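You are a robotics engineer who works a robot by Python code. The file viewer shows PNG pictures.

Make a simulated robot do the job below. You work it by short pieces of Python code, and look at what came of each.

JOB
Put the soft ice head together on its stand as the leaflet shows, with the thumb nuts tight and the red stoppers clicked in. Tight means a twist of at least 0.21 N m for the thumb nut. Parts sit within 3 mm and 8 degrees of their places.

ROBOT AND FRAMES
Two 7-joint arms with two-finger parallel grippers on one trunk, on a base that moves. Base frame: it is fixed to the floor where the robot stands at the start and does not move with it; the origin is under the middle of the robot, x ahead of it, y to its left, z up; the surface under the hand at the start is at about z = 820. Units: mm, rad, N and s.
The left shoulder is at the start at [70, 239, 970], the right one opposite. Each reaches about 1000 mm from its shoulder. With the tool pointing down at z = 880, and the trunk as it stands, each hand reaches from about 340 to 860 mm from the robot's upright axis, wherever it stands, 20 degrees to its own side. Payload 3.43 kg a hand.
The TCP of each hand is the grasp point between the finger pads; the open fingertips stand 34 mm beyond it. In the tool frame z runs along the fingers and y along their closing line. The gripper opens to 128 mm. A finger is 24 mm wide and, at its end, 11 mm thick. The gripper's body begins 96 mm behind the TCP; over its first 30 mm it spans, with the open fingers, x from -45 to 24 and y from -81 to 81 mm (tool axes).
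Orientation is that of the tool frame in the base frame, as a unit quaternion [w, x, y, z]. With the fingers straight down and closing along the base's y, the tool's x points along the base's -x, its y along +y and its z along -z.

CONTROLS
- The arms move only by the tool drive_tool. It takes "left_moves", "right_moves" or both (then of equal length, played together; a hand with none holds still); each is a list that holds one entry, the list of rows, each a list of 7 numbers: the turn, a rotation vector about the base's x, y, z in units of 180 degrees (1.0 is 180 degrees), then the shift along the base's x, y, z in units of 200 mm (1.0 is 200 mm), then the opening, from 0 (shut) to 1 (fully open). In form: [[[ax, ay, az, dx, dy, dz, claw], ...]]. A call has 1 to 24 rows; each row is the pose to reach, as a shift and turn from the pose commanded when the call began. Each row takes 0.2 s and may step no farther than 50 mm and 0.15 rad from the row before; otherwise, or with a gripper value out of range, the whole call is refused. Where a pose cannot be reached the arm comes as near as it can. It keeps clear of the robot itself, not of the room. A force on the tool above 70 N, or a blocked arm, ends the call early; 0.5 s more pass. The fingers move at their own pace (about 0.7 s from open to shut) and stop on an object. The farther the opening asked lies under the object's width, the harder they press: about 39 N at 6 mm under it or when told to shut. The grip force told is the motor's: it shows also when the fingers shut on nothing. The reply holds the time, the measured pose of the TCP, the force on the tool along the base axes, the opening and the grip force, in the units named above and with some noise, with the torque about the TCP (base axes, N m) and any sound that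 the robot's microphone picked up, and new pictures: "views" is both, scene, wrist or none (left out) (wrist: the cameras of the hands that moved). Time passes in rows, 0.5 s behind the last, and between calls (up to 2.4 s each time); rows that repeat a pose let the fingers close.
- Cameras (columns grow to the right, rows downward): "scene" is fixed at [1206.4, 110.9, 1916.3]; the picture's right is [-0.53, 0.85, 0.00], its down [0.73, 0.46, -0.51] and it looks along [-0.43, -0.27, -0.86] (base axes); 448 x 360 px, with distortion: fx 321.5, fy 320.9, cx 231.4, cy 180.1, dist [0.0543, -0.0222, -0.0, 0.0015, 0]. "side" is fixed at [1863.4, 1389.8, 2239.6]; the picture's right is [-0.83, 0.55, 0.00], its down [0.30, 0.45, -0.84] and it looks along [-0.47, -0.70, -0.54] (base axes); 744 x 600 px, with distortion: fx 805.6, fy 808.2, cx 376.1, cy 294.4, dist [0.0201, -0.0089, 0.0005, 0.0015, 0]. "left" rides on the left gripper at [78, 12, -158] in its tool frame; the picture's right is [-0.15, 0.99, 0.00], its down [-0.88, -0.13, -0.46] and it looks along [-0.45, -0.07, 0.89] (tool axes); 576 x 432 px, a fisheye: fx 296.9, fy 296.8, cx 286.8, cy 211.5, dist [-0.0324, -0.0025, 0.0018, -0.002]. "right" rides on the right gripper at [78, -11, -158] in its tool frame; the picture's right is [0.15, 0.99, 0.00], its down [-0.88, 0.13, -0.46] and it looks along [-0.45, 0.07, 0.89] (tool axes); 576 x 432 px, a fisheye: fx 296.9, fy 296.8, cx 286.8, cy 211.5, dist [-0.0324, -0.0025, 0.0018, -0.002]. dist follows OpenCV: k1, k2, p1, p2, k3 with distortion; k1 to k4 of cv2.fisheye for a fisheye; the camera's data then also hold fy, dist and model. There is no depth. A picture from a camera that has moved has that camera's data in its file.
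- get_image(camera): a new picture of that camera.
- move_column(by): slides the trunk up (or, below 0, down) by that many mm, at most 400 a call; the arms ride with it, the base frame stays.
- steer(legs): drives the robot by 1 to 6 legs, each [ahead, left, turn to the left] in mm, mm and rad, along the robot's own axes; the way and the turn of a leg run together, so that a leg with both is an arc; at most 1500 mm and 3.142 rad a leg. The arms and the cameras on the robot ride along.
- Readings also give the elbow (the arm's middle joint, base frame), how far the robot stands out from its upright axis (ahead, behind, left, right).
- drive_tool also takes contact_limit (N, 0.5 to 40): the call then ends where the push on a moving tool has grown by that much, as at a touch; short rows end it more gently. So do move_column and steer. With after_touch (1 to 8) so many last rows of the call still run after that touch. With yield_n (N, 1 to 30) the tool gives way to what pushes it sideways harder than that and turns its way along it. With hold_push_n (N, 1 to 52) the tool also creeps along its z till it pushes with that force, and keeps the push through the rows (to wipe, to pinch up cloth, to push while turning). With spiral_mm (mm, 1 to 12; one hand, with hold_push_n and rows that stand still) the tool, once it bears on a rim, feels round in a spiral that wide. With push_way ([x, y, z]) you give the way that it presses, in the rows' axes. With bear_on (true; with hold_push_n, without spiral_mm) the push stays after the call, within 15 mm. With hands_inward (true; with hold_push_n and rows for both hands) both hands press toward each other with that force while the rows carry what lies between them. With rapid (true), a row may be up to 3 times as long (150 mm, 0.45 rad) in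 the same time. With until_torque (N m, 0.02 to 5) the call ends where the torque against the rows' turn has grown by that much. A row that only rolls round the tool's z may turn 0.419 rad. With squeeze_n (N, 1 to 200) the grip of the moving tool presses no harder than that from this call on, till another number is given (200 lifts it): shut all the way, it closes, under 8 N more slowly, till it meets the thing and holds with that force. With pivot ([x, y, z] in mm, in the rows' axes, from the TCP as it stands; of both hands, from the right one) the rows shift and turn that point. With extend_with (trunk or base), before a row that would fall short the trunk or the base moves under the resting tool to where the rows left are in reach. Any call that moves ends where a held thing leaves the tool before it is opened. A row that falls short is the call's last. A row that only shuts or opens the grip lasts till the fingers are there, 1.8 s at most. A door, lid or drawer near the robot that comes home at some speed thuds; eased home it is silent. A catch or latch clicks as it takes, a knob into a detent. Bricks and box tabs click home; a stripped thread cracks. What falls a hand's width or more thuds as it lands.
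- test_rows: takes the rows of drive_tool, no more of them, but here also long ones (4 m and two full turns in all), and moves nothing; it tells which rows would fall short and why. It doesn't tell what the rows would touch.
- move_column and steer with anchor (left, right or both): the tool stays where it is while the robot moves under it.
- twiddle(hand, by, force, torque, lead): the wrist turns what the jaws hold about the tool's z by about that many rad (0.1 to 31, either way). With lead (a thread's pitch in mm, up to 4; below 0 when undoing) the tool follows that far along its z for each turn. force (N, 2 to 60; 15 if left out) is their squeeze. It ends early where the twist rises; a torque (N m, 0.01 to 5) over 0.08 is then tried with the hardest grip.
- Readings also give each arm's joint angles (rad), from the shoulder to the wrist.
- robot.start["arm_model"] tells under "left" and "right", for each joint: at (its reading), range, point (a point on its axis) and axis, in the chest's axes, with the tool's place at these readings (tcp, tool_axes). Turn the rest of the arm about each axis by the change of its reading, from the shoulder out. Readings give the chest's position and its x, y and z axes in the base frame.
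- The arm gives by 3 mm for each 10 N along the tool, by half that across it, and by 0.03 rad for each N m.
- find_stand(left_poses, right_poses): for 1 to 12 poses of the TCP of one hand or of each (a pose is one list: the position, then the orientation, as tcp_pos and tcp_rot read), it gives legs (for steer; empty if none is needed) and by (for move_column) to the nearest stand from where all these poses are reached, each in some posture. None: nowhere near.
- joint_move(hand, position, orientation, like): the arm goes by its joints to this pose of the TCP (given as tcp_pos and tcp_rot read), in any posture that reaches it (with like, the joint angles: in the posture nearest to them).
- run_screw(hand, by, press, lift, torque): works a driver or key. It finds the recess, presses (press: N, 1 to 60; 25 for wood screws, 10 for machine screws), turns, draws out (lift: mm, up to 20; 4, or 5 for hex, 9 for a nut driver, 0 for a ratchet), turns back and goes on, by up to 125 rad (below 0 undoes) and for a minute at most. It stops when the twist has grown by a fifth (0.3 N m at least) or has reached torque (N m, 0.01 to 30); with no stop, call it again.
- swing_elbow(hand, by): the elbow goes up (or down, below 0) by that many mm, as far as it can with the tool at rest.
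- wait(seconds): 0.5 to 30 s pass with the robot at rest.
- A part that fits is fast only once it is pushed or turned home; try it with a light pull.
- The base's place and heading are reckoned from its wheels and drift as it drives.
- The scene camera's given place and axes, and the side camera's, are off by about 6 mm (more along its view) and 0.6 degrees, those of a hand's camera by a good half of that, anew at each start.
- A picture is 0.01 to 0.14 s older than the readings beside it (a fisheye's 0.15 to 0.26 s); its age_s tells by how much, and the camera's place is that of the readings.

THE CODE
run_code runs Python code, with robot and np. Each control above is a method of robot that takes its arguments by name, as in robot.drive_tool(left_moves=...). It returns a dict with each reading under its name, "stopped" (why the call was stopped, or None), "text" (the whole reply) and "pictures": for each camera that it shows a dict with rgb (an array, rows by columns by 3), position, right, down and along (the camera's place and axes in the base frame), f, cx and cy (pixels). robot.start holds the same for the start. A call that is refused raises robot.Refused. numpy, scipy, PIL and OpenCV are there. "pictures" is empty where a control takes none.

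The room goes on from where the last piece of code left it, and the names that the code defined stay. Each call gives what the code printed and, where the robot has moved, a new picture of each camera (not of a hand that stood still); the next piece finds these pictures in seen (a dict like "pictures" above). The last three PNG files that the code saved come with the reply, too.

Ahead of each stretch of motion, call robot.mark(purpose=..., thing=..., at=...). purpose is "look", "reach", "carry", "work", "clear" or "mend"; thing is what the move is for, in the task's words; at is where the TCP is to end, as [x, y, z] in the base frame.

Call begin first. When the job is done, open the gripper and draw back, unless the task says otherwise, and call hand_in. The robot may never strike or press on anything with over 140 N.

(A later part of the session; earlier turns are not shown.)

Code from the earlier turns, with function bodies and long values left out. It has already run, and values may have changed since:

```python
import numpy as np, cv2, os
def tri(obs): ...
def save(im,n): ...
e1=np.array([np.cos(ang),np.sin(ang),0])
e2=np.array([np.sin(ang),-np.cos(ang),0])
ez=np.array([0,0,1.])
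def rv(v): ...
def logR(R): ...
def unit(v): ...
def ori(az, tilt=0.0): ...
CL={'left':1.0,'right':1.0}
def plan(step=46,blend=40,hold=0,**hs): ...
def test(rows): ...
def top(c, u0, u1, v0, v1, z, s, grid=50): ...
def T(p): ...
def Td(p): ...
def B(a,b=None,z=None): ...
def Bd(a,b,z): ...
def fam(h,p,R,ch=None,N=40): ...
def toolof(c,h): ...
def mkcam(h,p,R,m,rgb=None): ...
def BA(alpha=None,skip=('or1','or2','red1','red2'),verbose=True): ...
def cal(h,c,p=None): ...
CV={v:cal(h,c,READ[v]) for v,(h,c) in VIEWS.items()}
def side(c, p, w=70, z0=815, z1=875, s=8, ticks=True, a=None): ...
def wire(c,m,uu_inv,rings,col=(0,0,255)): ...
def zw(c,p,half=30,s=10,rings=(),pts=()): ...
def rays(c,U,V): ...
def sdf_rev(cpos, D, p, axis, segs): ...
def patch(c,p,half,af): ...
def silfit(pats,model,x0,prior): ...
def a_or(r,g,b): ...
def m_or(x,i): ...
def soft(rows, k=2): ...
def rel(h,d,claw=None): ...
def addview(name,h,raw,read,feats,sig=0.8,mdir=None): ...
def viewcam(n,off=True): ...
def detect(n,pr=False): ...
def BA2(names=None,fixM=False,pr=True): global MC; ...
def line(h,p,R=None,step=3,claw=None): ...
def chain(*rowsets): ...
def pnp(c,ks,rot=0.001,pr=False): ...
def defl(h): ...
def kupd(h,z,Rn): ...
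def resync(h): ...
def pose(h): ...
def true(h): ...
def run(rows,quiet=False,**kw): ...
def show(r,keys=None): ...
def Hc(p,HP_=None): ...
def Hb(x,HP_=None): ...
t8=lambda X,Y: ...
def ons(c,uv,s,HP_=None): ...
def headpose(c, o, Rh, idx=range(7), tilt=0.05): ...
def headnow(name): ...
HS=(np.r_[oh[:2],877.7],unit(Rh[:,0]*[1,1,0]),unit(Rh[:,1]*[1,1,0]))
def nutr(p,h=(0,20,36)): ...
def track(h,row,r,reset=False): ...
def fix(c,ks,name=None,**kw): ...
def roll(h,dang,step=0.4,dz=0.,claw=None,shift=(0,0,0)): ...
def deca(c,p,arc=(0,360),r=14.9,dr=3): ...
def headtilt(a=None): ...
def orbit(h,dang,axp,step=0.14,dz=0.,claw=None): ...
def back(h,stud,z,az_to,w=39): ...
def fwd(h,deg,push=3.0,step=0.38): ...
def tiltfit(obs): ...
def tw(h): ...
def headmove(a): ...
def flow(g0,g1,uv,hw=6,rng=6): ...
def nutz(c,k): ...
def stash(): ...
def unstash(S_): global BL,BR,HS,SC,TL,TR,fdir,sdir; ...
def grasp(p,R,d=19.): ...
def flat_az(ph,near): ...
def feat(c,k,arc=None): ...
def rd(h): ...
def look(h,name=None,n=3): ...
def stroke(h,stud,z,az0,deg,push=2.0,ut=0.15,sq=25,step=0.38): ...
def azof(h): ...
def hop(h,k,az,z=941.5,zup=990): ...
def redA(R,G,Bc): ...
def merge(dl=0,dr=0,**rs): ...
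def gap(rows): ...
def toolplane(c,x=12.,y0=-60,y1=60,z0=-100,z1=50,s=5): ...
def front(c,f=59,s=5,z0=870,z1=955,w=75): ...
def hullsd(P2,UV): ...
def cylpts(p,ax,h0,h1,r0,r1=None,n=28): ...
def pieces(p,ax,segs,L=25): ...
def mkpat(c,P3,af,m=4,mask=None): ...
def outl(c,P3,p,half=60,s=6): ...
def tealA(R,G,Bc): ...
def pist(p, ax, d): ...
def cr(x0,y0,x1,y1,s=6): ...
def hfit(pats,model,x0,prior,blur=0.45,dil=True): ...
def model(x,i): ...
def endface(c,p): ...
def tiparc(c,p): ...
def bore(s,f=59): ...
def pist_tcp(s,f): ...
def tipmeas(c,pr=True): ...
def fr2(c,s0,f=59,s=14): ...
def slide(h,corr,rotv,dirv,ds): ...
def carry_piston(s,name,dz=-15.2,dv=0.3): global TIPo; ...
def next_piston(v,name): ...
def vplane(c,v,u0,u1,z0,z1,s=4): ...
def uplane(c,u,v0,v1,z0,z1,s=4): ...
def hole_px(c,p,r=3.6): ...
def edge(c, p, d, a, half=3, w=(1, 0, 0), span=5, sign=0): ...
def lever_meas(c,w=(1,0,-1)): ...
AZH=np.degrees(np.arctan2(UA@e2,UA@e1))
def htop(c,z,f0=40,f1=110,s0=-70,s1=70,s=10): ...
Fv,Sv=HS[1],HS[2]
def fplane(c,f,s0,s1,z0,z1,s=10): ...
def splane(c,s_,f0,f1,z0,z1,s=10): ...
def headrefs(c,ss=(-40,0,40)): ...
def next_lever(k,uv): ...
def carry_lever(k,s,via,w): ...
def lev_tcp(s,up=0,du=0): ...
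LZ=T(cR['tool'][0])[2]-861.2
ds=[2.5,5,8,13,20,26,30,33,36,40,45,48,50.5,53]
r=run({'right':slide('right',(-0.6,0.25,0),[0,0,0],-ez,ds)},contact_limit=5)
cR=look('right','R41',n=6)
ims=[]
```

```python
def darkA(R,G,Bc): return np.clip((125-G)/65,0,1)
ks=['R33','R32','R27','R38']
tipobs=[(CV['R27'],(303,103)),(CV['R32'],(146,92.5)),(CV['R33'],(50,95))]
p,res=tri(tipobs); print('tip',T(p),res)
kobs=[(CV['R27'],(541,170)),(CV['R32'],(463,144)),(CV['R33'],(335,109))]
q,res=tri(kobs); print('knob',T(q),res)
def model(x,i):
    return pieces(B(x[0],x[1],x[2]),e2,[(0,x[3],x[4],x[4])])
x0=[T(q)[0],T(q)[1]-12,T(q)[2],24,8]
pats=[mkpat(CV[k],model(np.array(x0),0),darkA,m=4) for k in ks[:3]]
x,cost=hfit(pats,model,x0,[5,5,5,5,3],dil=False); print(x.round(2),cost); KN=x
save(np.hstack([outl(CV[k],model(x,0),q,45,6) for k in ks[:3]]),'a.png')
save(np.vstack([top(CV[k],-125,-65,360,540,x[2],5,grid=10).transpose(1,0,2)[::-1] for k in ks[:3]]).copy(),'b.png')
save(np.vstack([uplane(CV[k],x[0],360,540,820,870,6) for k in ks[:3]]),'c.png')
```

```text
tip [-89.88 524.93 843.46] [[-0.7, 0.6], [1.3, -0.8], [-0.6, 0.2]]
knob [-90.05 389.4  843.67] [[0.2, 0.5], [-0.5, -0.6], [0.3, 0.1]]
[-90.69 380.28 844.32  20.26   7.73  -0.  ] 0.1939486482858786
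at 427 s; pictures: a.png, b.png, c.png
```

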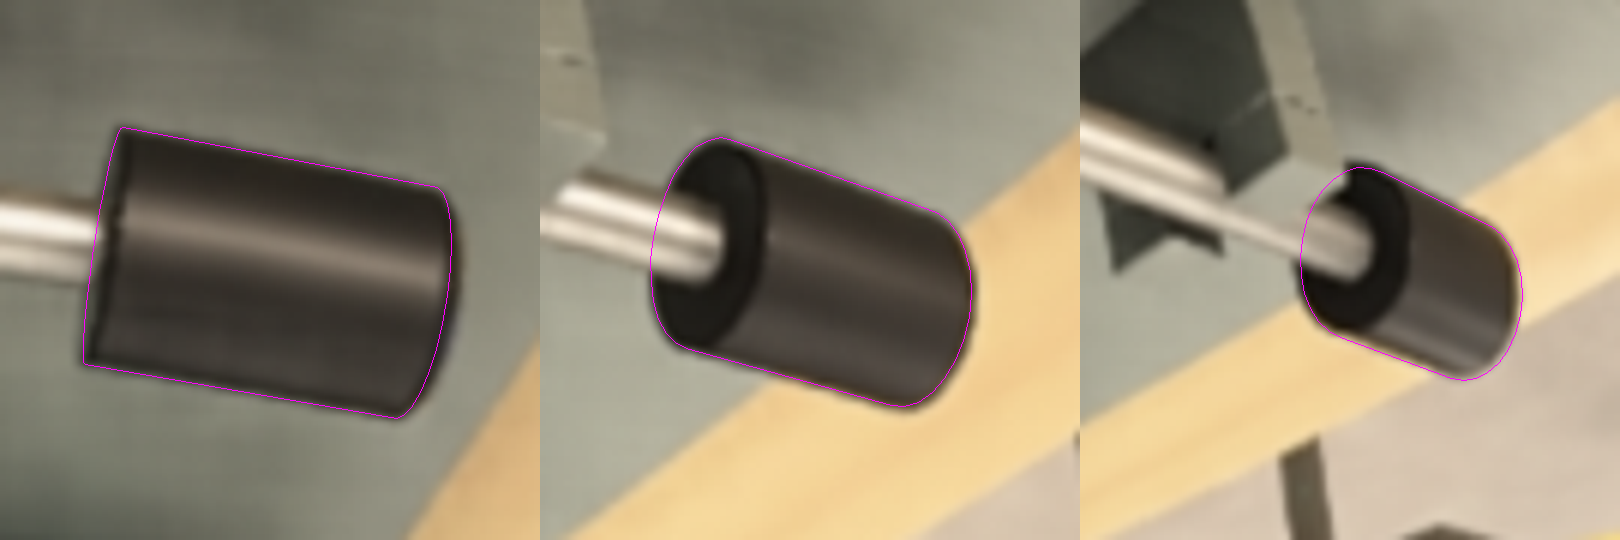

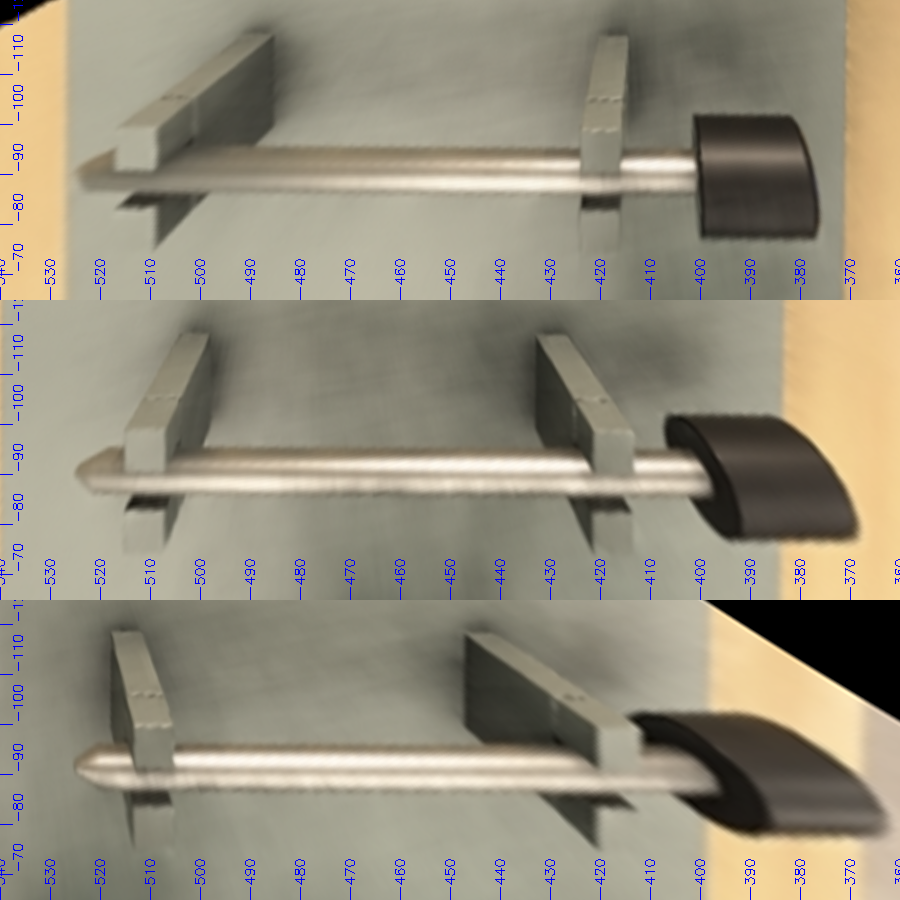

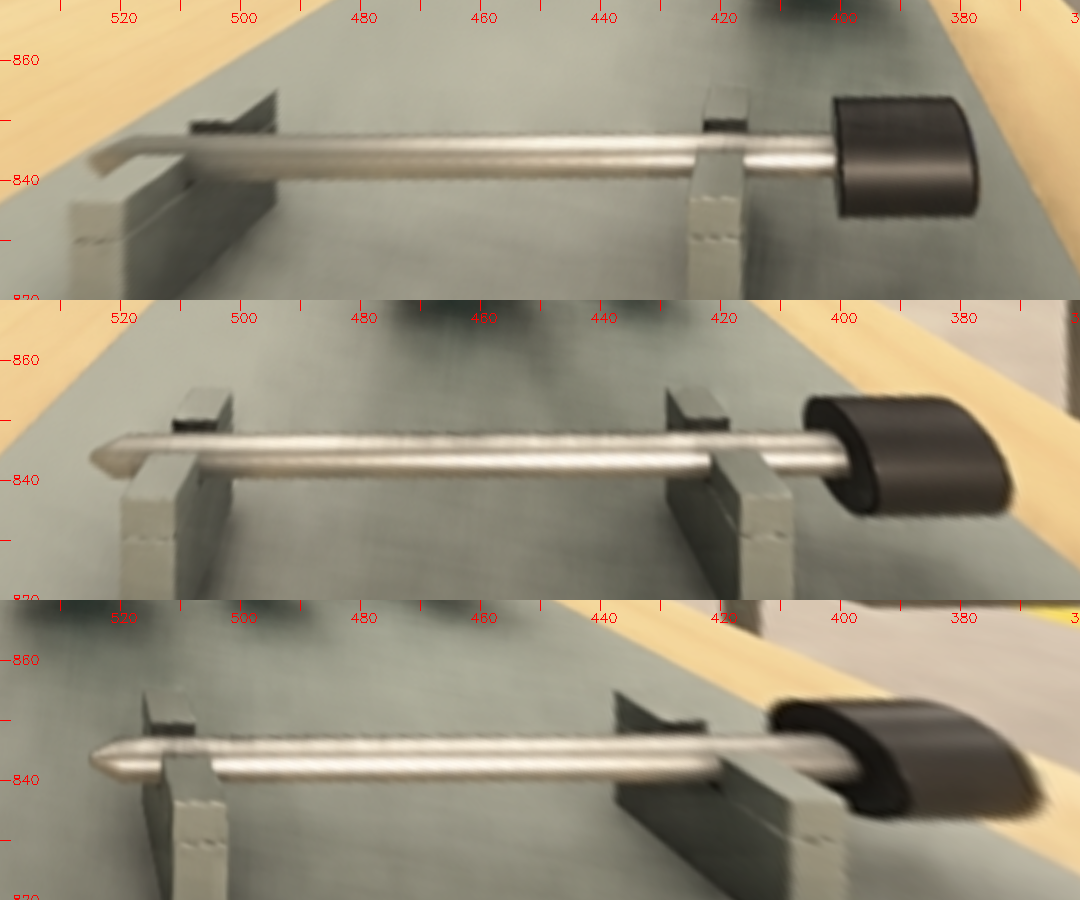

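```python
RK=ori(90,45); DK=24.
GK=grasp(B(-90.5,382.9,844.2),RK,DK)
def rollabout(R,ax,deg): return rv(unit(ax)*np.radians(deg))@R
RKH=ori(90+AZH,45)
cand=[rollabout(RKH,Sv,d) for d in (39,-39)]
RKI=[R for R in cand if Td(R[:,2])[0]>0][0]; print(Td(RKI[:,2]),Td(RKI[:,0]))
def pin_tcp(stip,R=None): # tip at s=stip on the pin line
    R=RKI if R is None else R
    return grasp(Hb((68.2,stip-142.1,59),HS),R,DK)
print('pick',T(GK)); fam('right',GK,RK,N=30)
for st in (-74,64.5): print(st,T(pin_tcp(st))); fam('right',pin_tcp(st),RKI,N=30)
CLs=dict(CL); CL['right']=24/128
p=pose('right')[0]
w1=[(p+ez*60,None,24),(p+ez*60-e1*70,None,28),(B(0,400,980),ori(65,30),30),(GK+Bd(0,-8,55),RK,30),(GK,RK,30)]
rows=plan(step=44,blend=20,right=w1); test(rows)
rows2=plan(step=44,blend=20,right=w1+[(GK+ez*60,RK),(B(120,325,965),rollabout(RKH,Sv,0.5*np.degrees(logR(RKI@RKH.T)@Sv))),(pin_tcp(-74),RKI),(pin_tcp(64.5),RKI)]); test(rows2)
CL.update(CLs)
```

```text
[ 0.44  0.71 -0.55] [ 0.45 -0.7  -0.55]
pick [-90.5  365.93 861.17]
    0.88 [ 0.44  1.42 -1.68  1.6   1.52  0.43 -0.22] [ -89.   87. 1347.]
    0.71 [-0.29  0.31  0.8   1.6   1.12 -1.22 -1.13] [ 203.   32. 1045.]
    0.11 [ 2.76  1.79  2.46  1.6   1.28  0.24 -0.11] [ -70.   34. 1322.]
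-74 [310.72 319.35 949.89]
    0.19 [-0.76 -0.15  0.53  2.32  1.23 -1.36 -0.57] [ 444.  -87. 1108.]
    0.19 [-0.    1.25 -1.5   2.32  1.96  0.59 -0.68] [ -58.   58. 1269.]
    0.08 [ 2.88  1.91  1.95  2.32  2.02  0.49 -0.76] [ -46.   25. 1266.]
64.5 [309.99 457.85 949.89]
    0.26 [ 0.37  1.12 -1.52  2.25 -0.61 -0.51  2.17] [ -54.  139. 1234.]
    0.26 [ 0.44  1.12 -1.61  2.25  2.48  0.54 -0.9 ] [ -58.  152. 1239.]
    0.09 [ 2.87  2.2   2.46  2.25  0.21 -0.41  1.15] [  14.   28. 1171.]
19 rows; every row is in reach
32 rows; every row is in reach
at 427 s; pictures: scene, side
```

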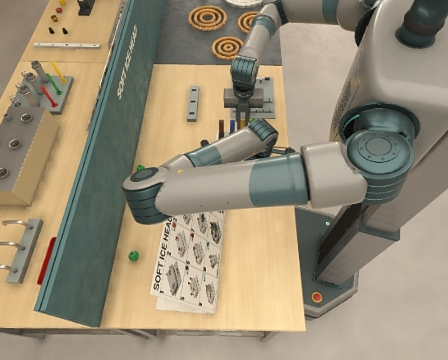

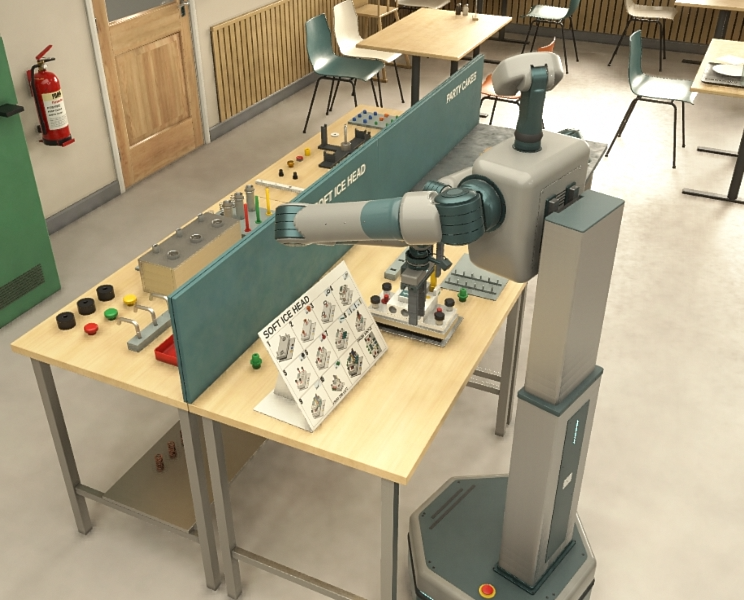

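```python
robot.mark(purpose='clear',thing='yellow lever',at=list(map(float,pose('right')[0]+ez*55)))
run({'right':[rel('right',(0,-0.4,0),24)]},quiet=True)
p=pose('right')[0]
w1=[(p+ez*60,None,24),(p+ez*60-e1*70,None,28),(B(0,400,980),ori(65,30),30),(GK+Bd(0,-8,55),RK,30),(GK,RK,30)]
rows=soft(plan(step=44,blend=18,right=w1),3); rows['right']+=[rows['right'][-1]]
robot.mark(purpose='reach',thing='pin',at=list(map(float,GK)))
r=run(rows)
cR=look('right','R42',n=6); print(T(cR['tool'][0]),T(GK))
def kmodel(x,i): return pieces(B(x[0],x[1],x[2]),e2,[(0,20.3,7.8,7.8)])
save(outl(cR,kmodel(KN,0)+pieces(B(-90.5,400.5,844.2),e2,[(0,118,3,3),(118,124.5,3,0.3)]),B(-90,420,850),55,8),'a.png')
```

```text
t 434.2 stopped: None
right: T=[-87.9 364.  860.9] F=[-0.4 -0.1 -0.3] M=[-0.01  0.    0.  ] w=29.0 g=0.1 q=[-0.634, 0.778, 0.286, 1.625, 1.51, -0.543, -0.895] el=[  70.  -68. 1175.]
  est {'right': [-90.3, 364.6, 861.3]}
[-90.58 364.09 861.37] [-90.5  365.93 861.17]
at 434 s; pictures: scene, right, side, a.png
```

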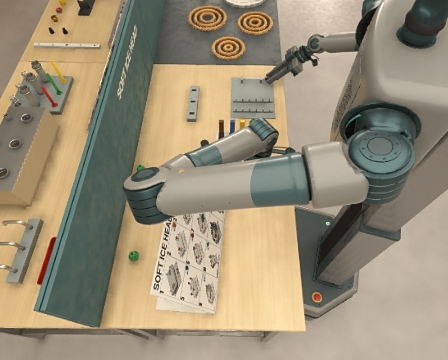

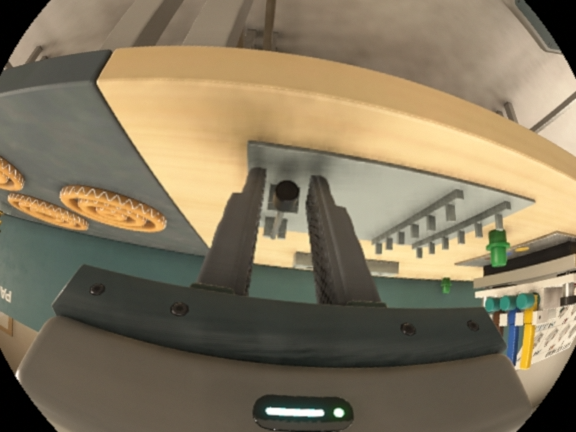

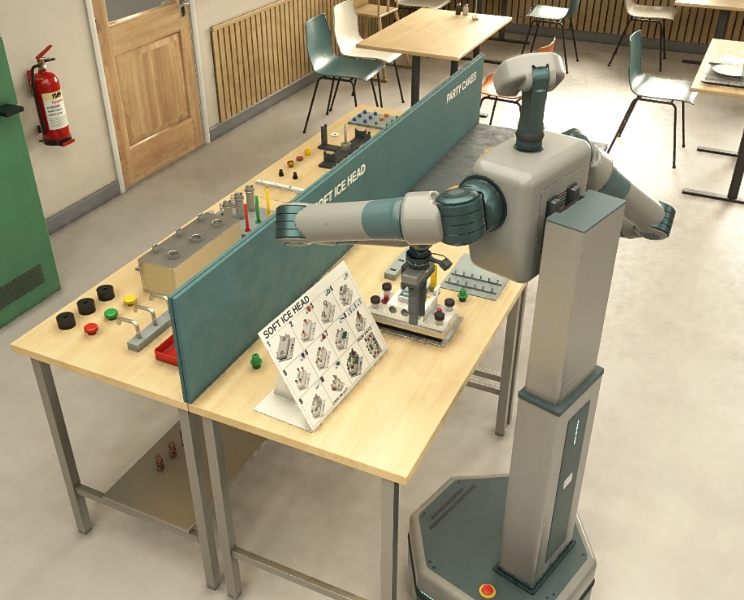

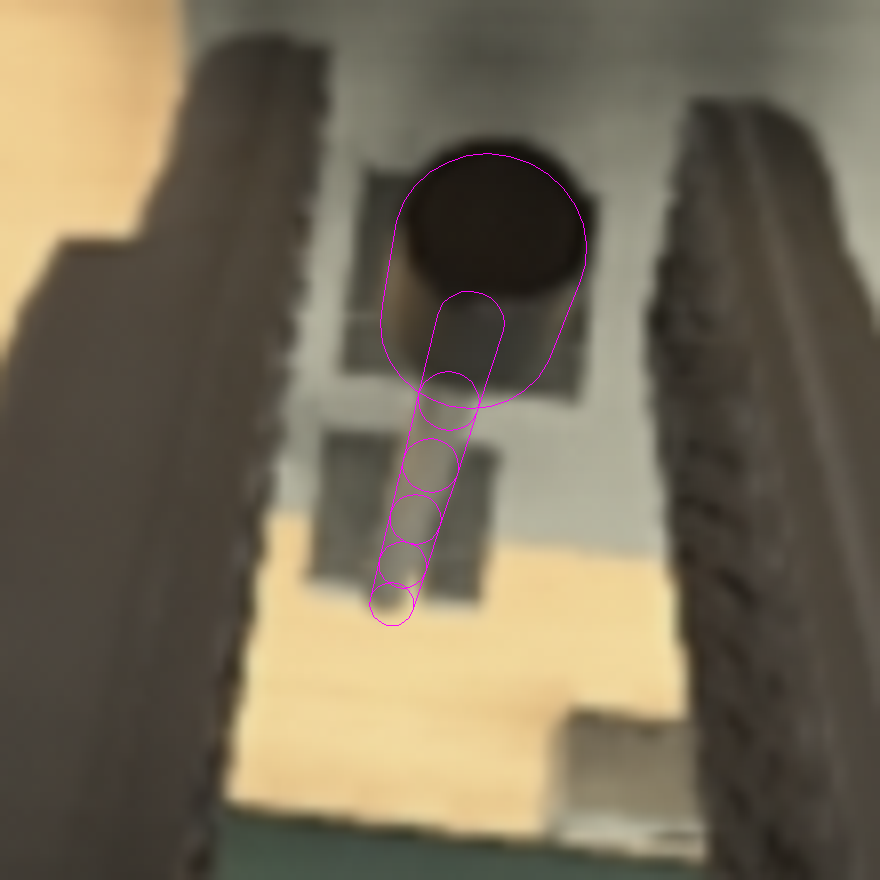

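```python
r=run({'right':[rel('right',(0,0.8,-1.2),24),rel('right',(0,0.8,-1.2),0)]},squeeze_n=200)
cR=look('right','R43',n=6); print(T(cR['tool'][0]))
save(outl(cR,kmodel(KN,0)+pieces(B(-90.5,400.5,844.2),e2,[(0,118,3,3),(118,124.5,3,0.3)]),B(-90,420,850),55,8),'a.png')
```

```text
t 434.9 stopped: None
right: T=[-89.5 365.3 862. ] F=[ 0.5 -1.4  2.7] M=[-0.12 -0.01  0.02] w=14.4 g=39.3 q=[-0.628, 0.777, 0.284, 1.62, 1.515, -0.543, -0.901] el=[  68.  -66. 1172.]
  est {'right': [-91.0, 364.8, 861.4]}
[-91.38 365.03 861.66]
at 435 s; pictures: scene, right, side, a.png
```

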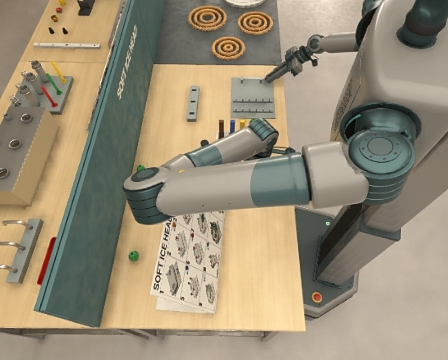

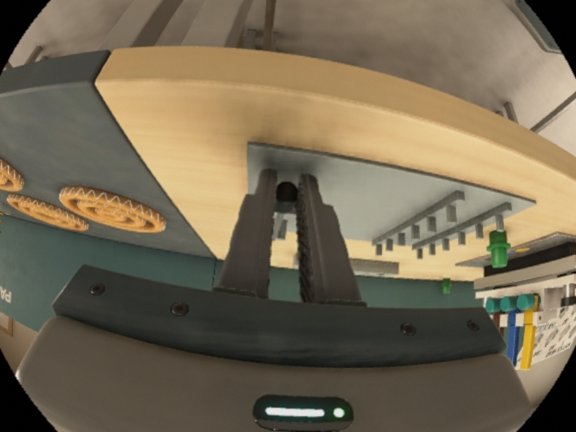

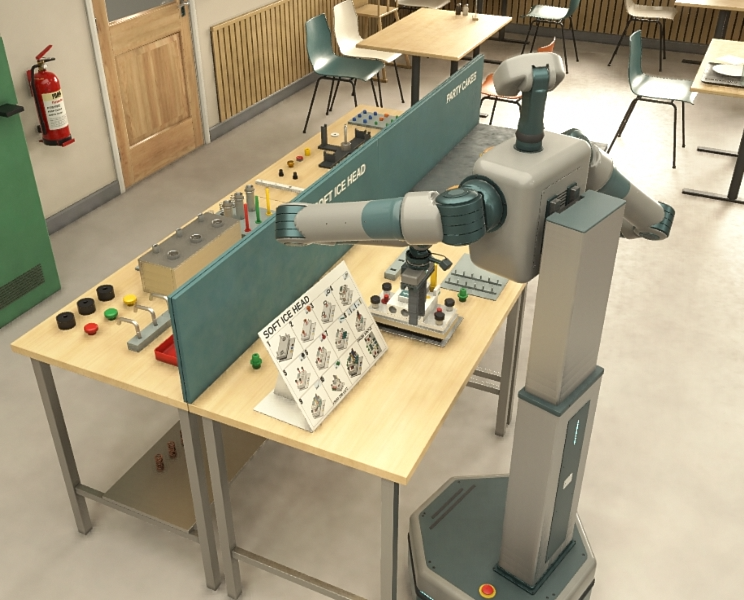

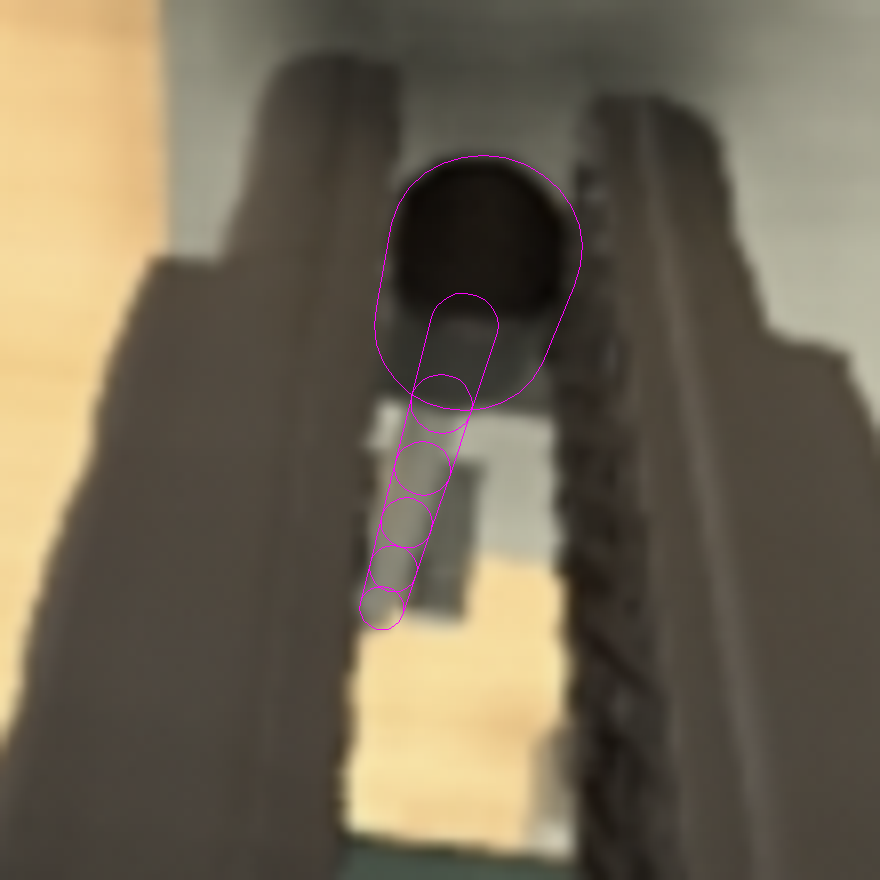

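```python
pt,Rt=cR['tool']; PINo=Rt.T@(B(-90.9,400.5,844.2)-pt); PINd=Rt.T@e2
print(PINo,PINd,RK.T@e2)
def pin_tcp(stip,R=None):
    R=RKI if R is None else R
    return Hb((68.2,stip-124.5,59),HS)-R@PINo
p=pose('right')[0]; Rm=rollabout(RKH,Sv,0.55*np.degrees(logR(RKI@RKH.T)@Sv))
g=pin_tcp(-74)
rows=soft(plan(step=42,blend=25,right=[(p+ez*60,None),(B(130,320,960),Rm),(g+Bd(-25,-3,4),RKI),(g,RKI)]),3); rows['right']=[rel('right',(0,0,10))]+rows['right']+[rows['right'][-1]]
test(rows)
t=robot.test_rows(right_moves=[rows['right'][:24]])['text']; assert 'every row is in reach' in t
robot.mark(purpose='carry',thing='pin',at=list(map(float,pin_tcp(64.5))))
r=run(rows)
cR=look('right','R44',n=8); cL=look('left','L35',n=8)
def pinP(c):
    pt,Rt=c['tool']; o=pt+Rt@PINo; d=Rt@PINd
    return pieces(o,d,[(-20.3,0,7.4,7.4),(0,118,3,3),(118,124.5,3,0.3)],L=60)
hole=Hb((68.2,-60,59),HS); HR=cylpts(hole,Sv,0,0.01,3.5)
save(np.hstack([outl(cR,pinP(cR)+[HR],hole,35,12),outl(cL,pinP(cR)+[HR],hole,35,12)]),'a.png')
```

```text
[-12.66   0.49  37.45] [-0.71  0.    0.71] [-0.71 -0.    0.71]
17 rows; every row is in reach
t 438.6 stopped: None
right: T=[313.2 318.2 948.6] F=[ 0.4 -0.6 -0.5] M=[-0.01 -0.01 -0.02] w=14.4 g=39.0 q=[-0.944, 0.429, 0.075, 2.325, 1.182, -0.654, -0.251] el=[ 229. -171. 1182.]
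  est {'right': [310.4, 318.3, 949.6]}
at 439 s; pictures: scene, right, side, a.png
```

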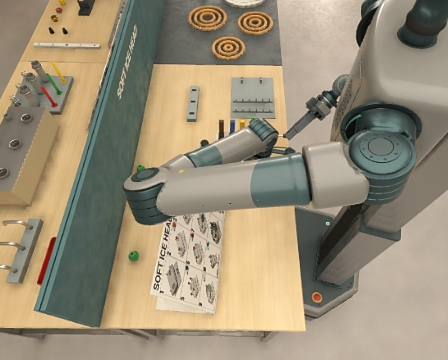

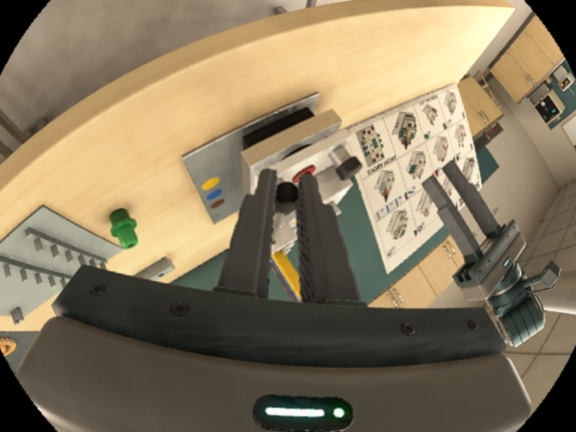

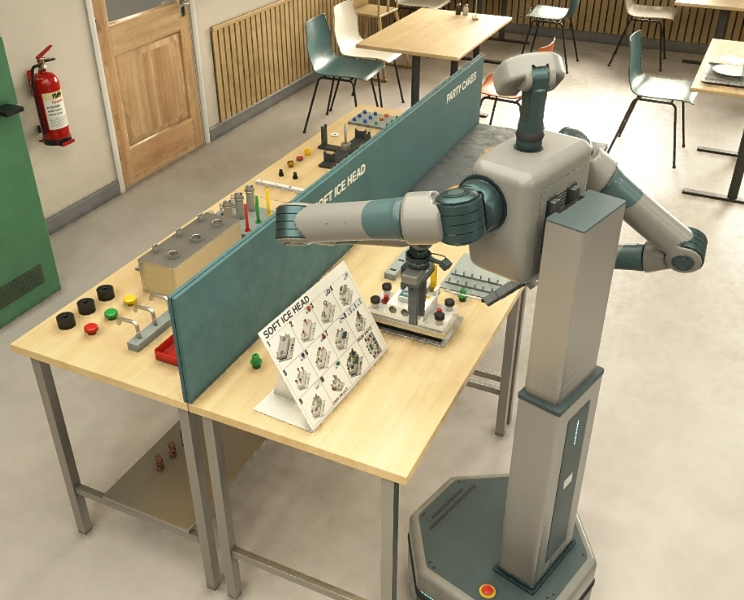

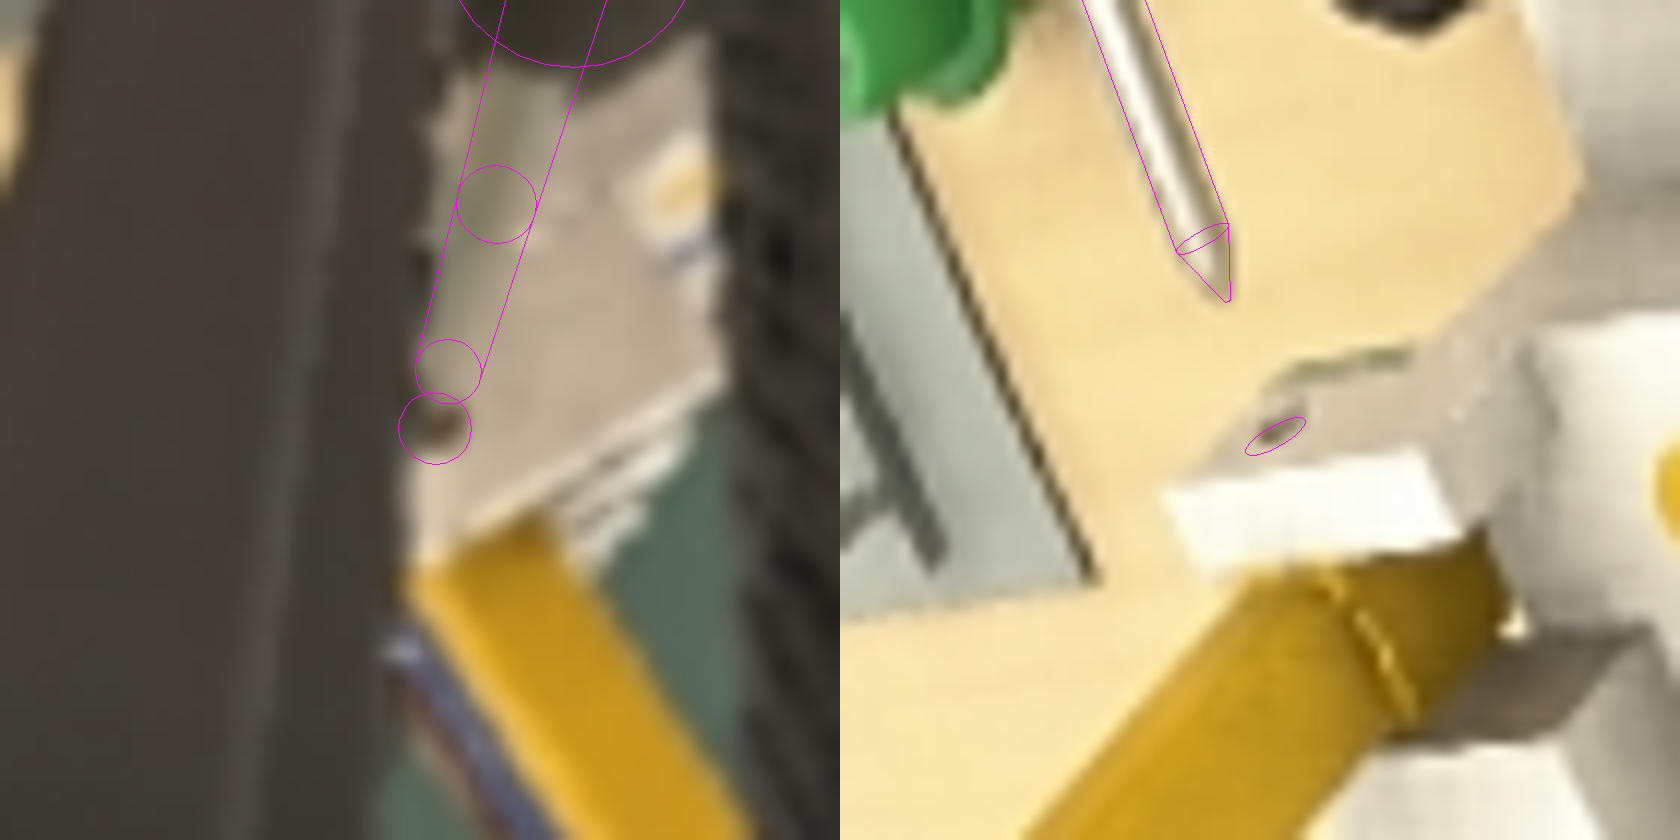

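```python
pt,Rt=cR['tool']; o=pt+Rt@PINo; d=Rt@PINd
a=Hc(o,HS); b=Hc(o+d*124.5,HS); print('knob face',a.round(2),'tip',b.round(2))
rotv=np.cross(d,Sv); print(np.degrees(Td(rotv)))
want=Hb((68.2,a[1],59),HS); corr=Td(want-(pt+rv(rotv)@(o-pt))); print('corr',corr.round(2))
robot.mark(purpose='work',thing='pin',at=list(map(float,pin_tcp(64.5))))
tot=-60-a[1]; print(tot)
ds=[4,8,12,16,20]+list(np.arange(27,tot-8,7.5))+[tot-5,tot-2,tot+1,tot+4]; print(len(ds))
r=run({'right':slide('right',corr,rotv,Sv,ds)},contact_limit=10)
cR=look('right','R45',n=6); cL=look('left','L36',n=6)
pt,Rt=cR['tool']; print(Hc(pt+Rt@PINo,HS))
save(np.hstack([outl(cR,pinP(cR)+[HR],hole,50,8),outl(cL,pinP(cR)+[HR],Hb((68.2,-20,59),HS),80,5)]),'a.png')
```

```text
knob face [  67.98 -198.39   58.62] tip [ 67.57 -73.89  58.06]
[-0.26 -0.   -0.19]
corr [-0.11 -0.1   0.21]
138.38965464121245
23
t 445.6 stopped: stopped in row 23 (right hand): the force on the tool changed by as much as was asked; the commanded pose now lies on the row's line, as far along as the tool got
right: T=[313.5 456.  949.2] F=[-1.3 -2.3 -1.1] M=[ 0.11 -0.04  0.  ] w=14.4 g=38.6 q=[-0.546, 0.325, -0.002, 2.264, 0.932, -0.911, 0.038] el=[ 243.  -52. 1072.]
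["stopped in row 23 (right hand): the force on the tool changed by as much as was asked; the commanded pose now lies on the row's line, as far along as the tool got"]
  est {'right': [311.2, 455.9, 949.7]}
[ 66.86 -61.47  58.44]
at 446 s; pictures: scene, right, side, a.png
```

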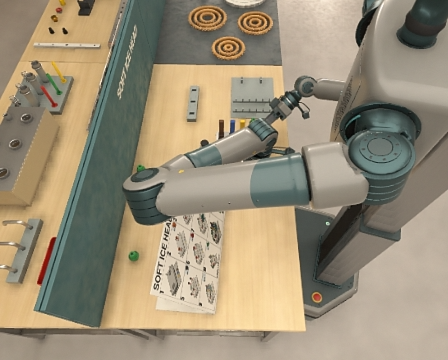

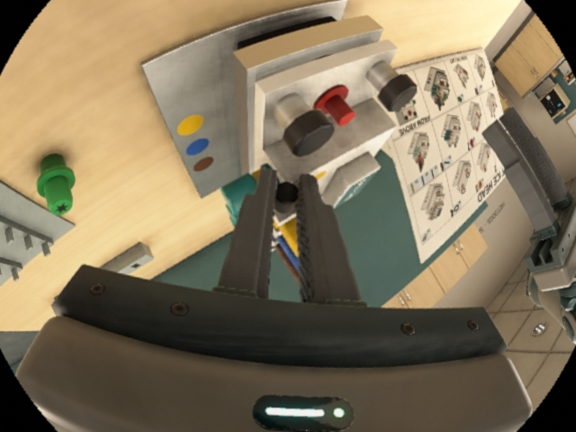

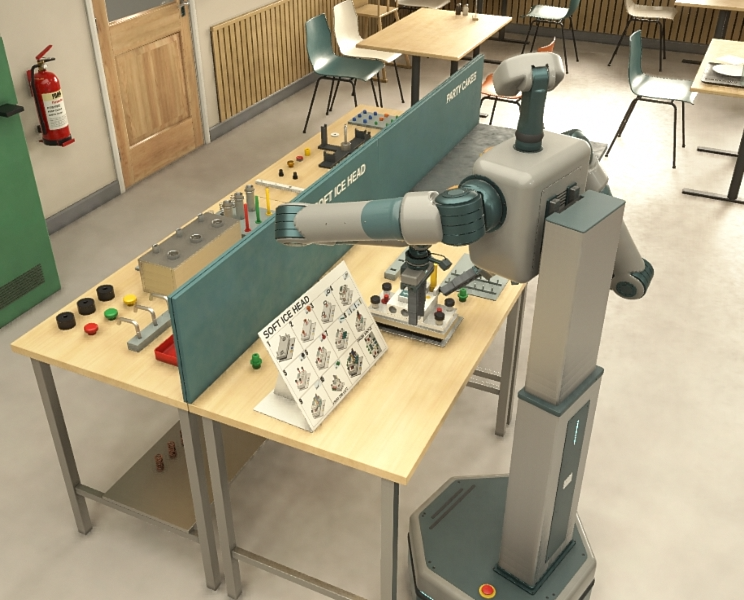

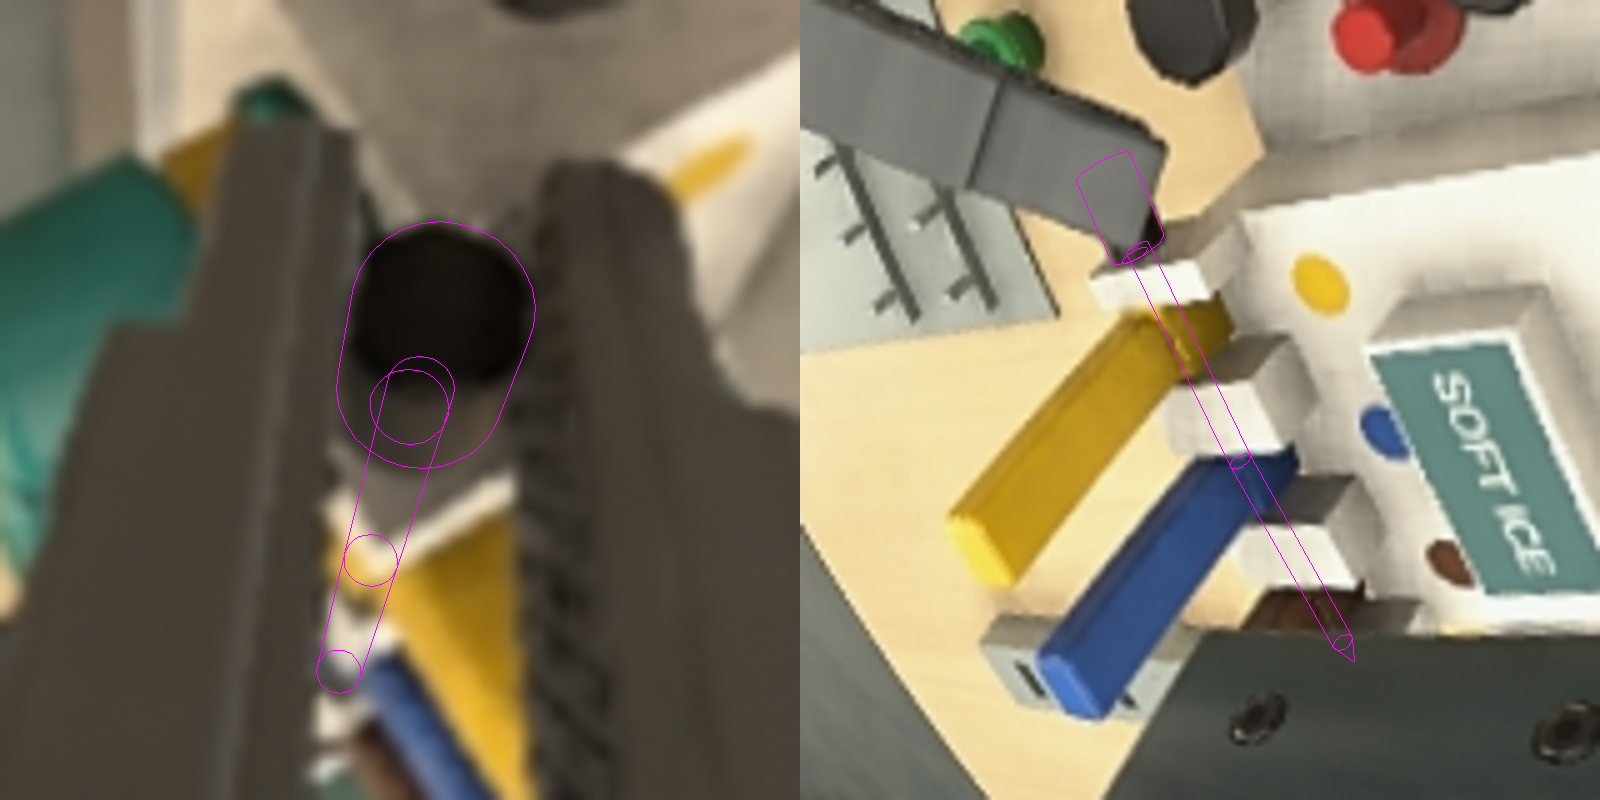

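```python
def greenA(R,G,Bc): return np.clip((1.12-R/(G+1e-6))/0.65,0,1)
ks=['R25','R28','R29','R44','R45','L28','R41']
def noz(p,ax,d): # d: plug len, flange thick, total, plug r, flange r, tip r0, tip r1 ; p = plug end
    return pieces(p,ax,[(0,d[0],d[3],d[3]),(d[0],d[0]+d[1],d[4],d[4]),(d[0]+d[1],d[2],d[5],d[6])],L=40)
def model(x,i): return noz(B(x[0],x[1],820)+(Bd(x[7+2*i],x[8+2*i],0) if i>0 else 0),ez,x[2:9])
x0=np.r_[176,462,22,4,52,12,16,10,9,np.zeros(12)]
pats=[mkpat(CV[k],model(x0,0),greenA,m=6) for k in ks]
x,cost=hfit(pats,model,x0,[5,5,5,2,5,2,2,2,2]+[1]*12); print(x.round(2),cost); NZ=x[2:9].copy(); NX=x
ims=[outl(CV[k],model(x,i),B(176,462,845),45,5) for i,k in enumerate(ks[:6])]
save(np.vstack([np.hstack(ims[:3]),np.hstack(ims[3:])]),'a.png')
```

```text
[177.89 459.61  17.63   3.66  41.63   9.43  16.39  11.66   9.57  -0.43   1.32   1.33   1.18  -1.44   3.99  -1.96   3.42  -2.06   1.49  -1.7    2.31  -0.28] 0.11074067040280397
at 446 s; pictures: a.png
```

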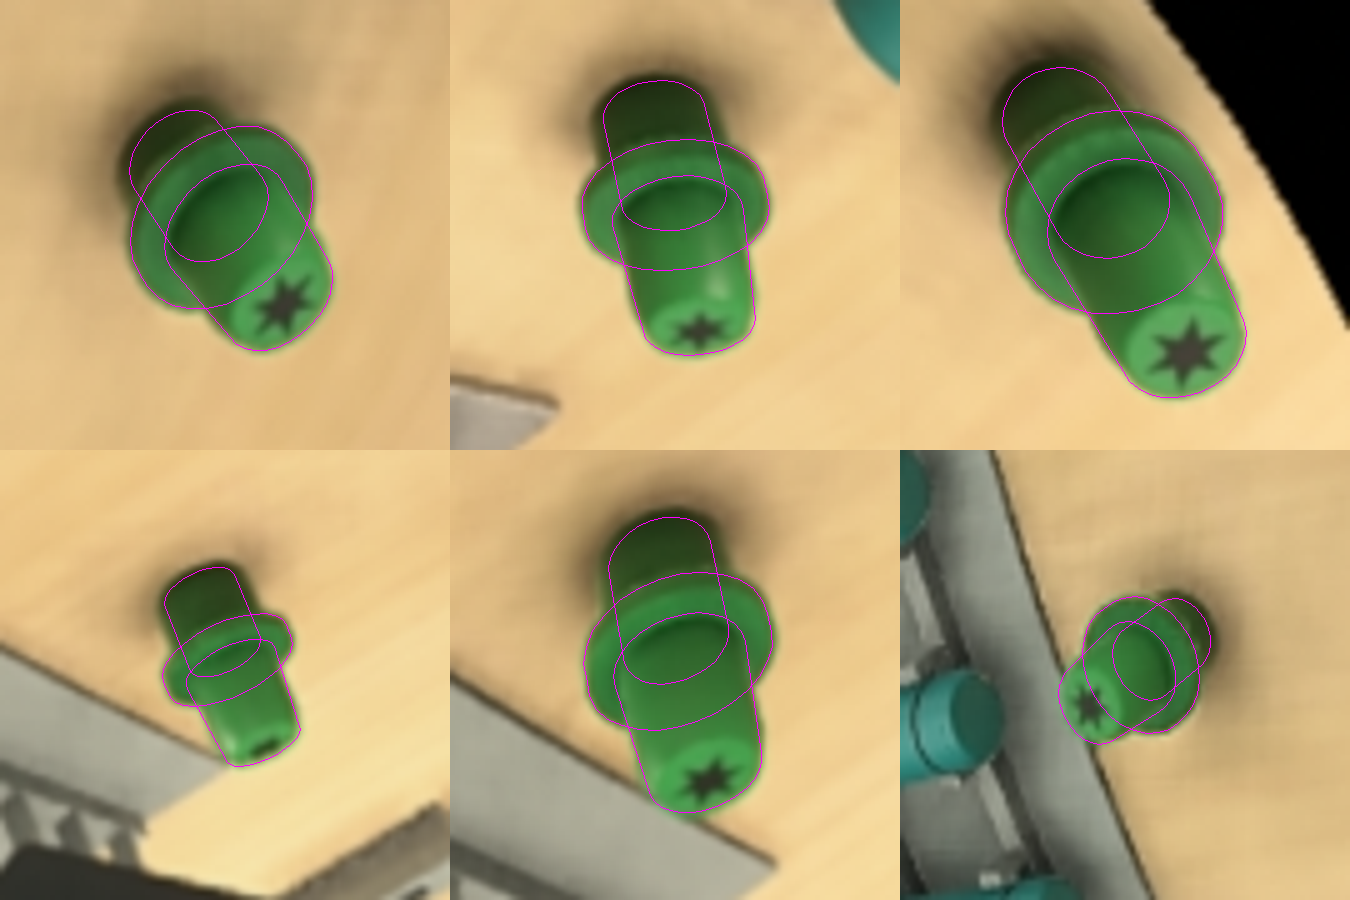

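```python
def br(m,g=0.6): return (255*(m/255.)**g).astype(np.uint8)
P=B(177,461,845)
ims=[br(side(CV[k],P,w=50,z0=810,z1=875,s=9)) for k in ['R43','R44','R45','R28']]
for m in ims:
    for r_ in (-16,-12,-10,10,12,16): cv2.line(m,(int((25+r_)*9),0),(int((25+r_)*9),30),(255,0,0)); cv2.line(m,(int((25+r_)*9),m.shape[0]-30),(int((25+r_)*9),m.shape[0]),(255,0,0))
save(np.hstack(ims),'a.png')
for k in ['R43','R44','R45','R28']: print(T(np.array(CV[k]['position'])).round())
save(np.hstack([br(zw(CV['L23'],B(777,874,845),30,8)),br(zw(CV['L21'],B(777,874,845),30,8)),br(zw(CV['R26'],B(430,907,845),30,8))]),'b.png')
```

```text
[-102.  203.  915.]
[269. 156. 985.]
[271. 293. 984.]
[ 20. 603. 979.]
at 446 s; pictures: a.png, b.png
```

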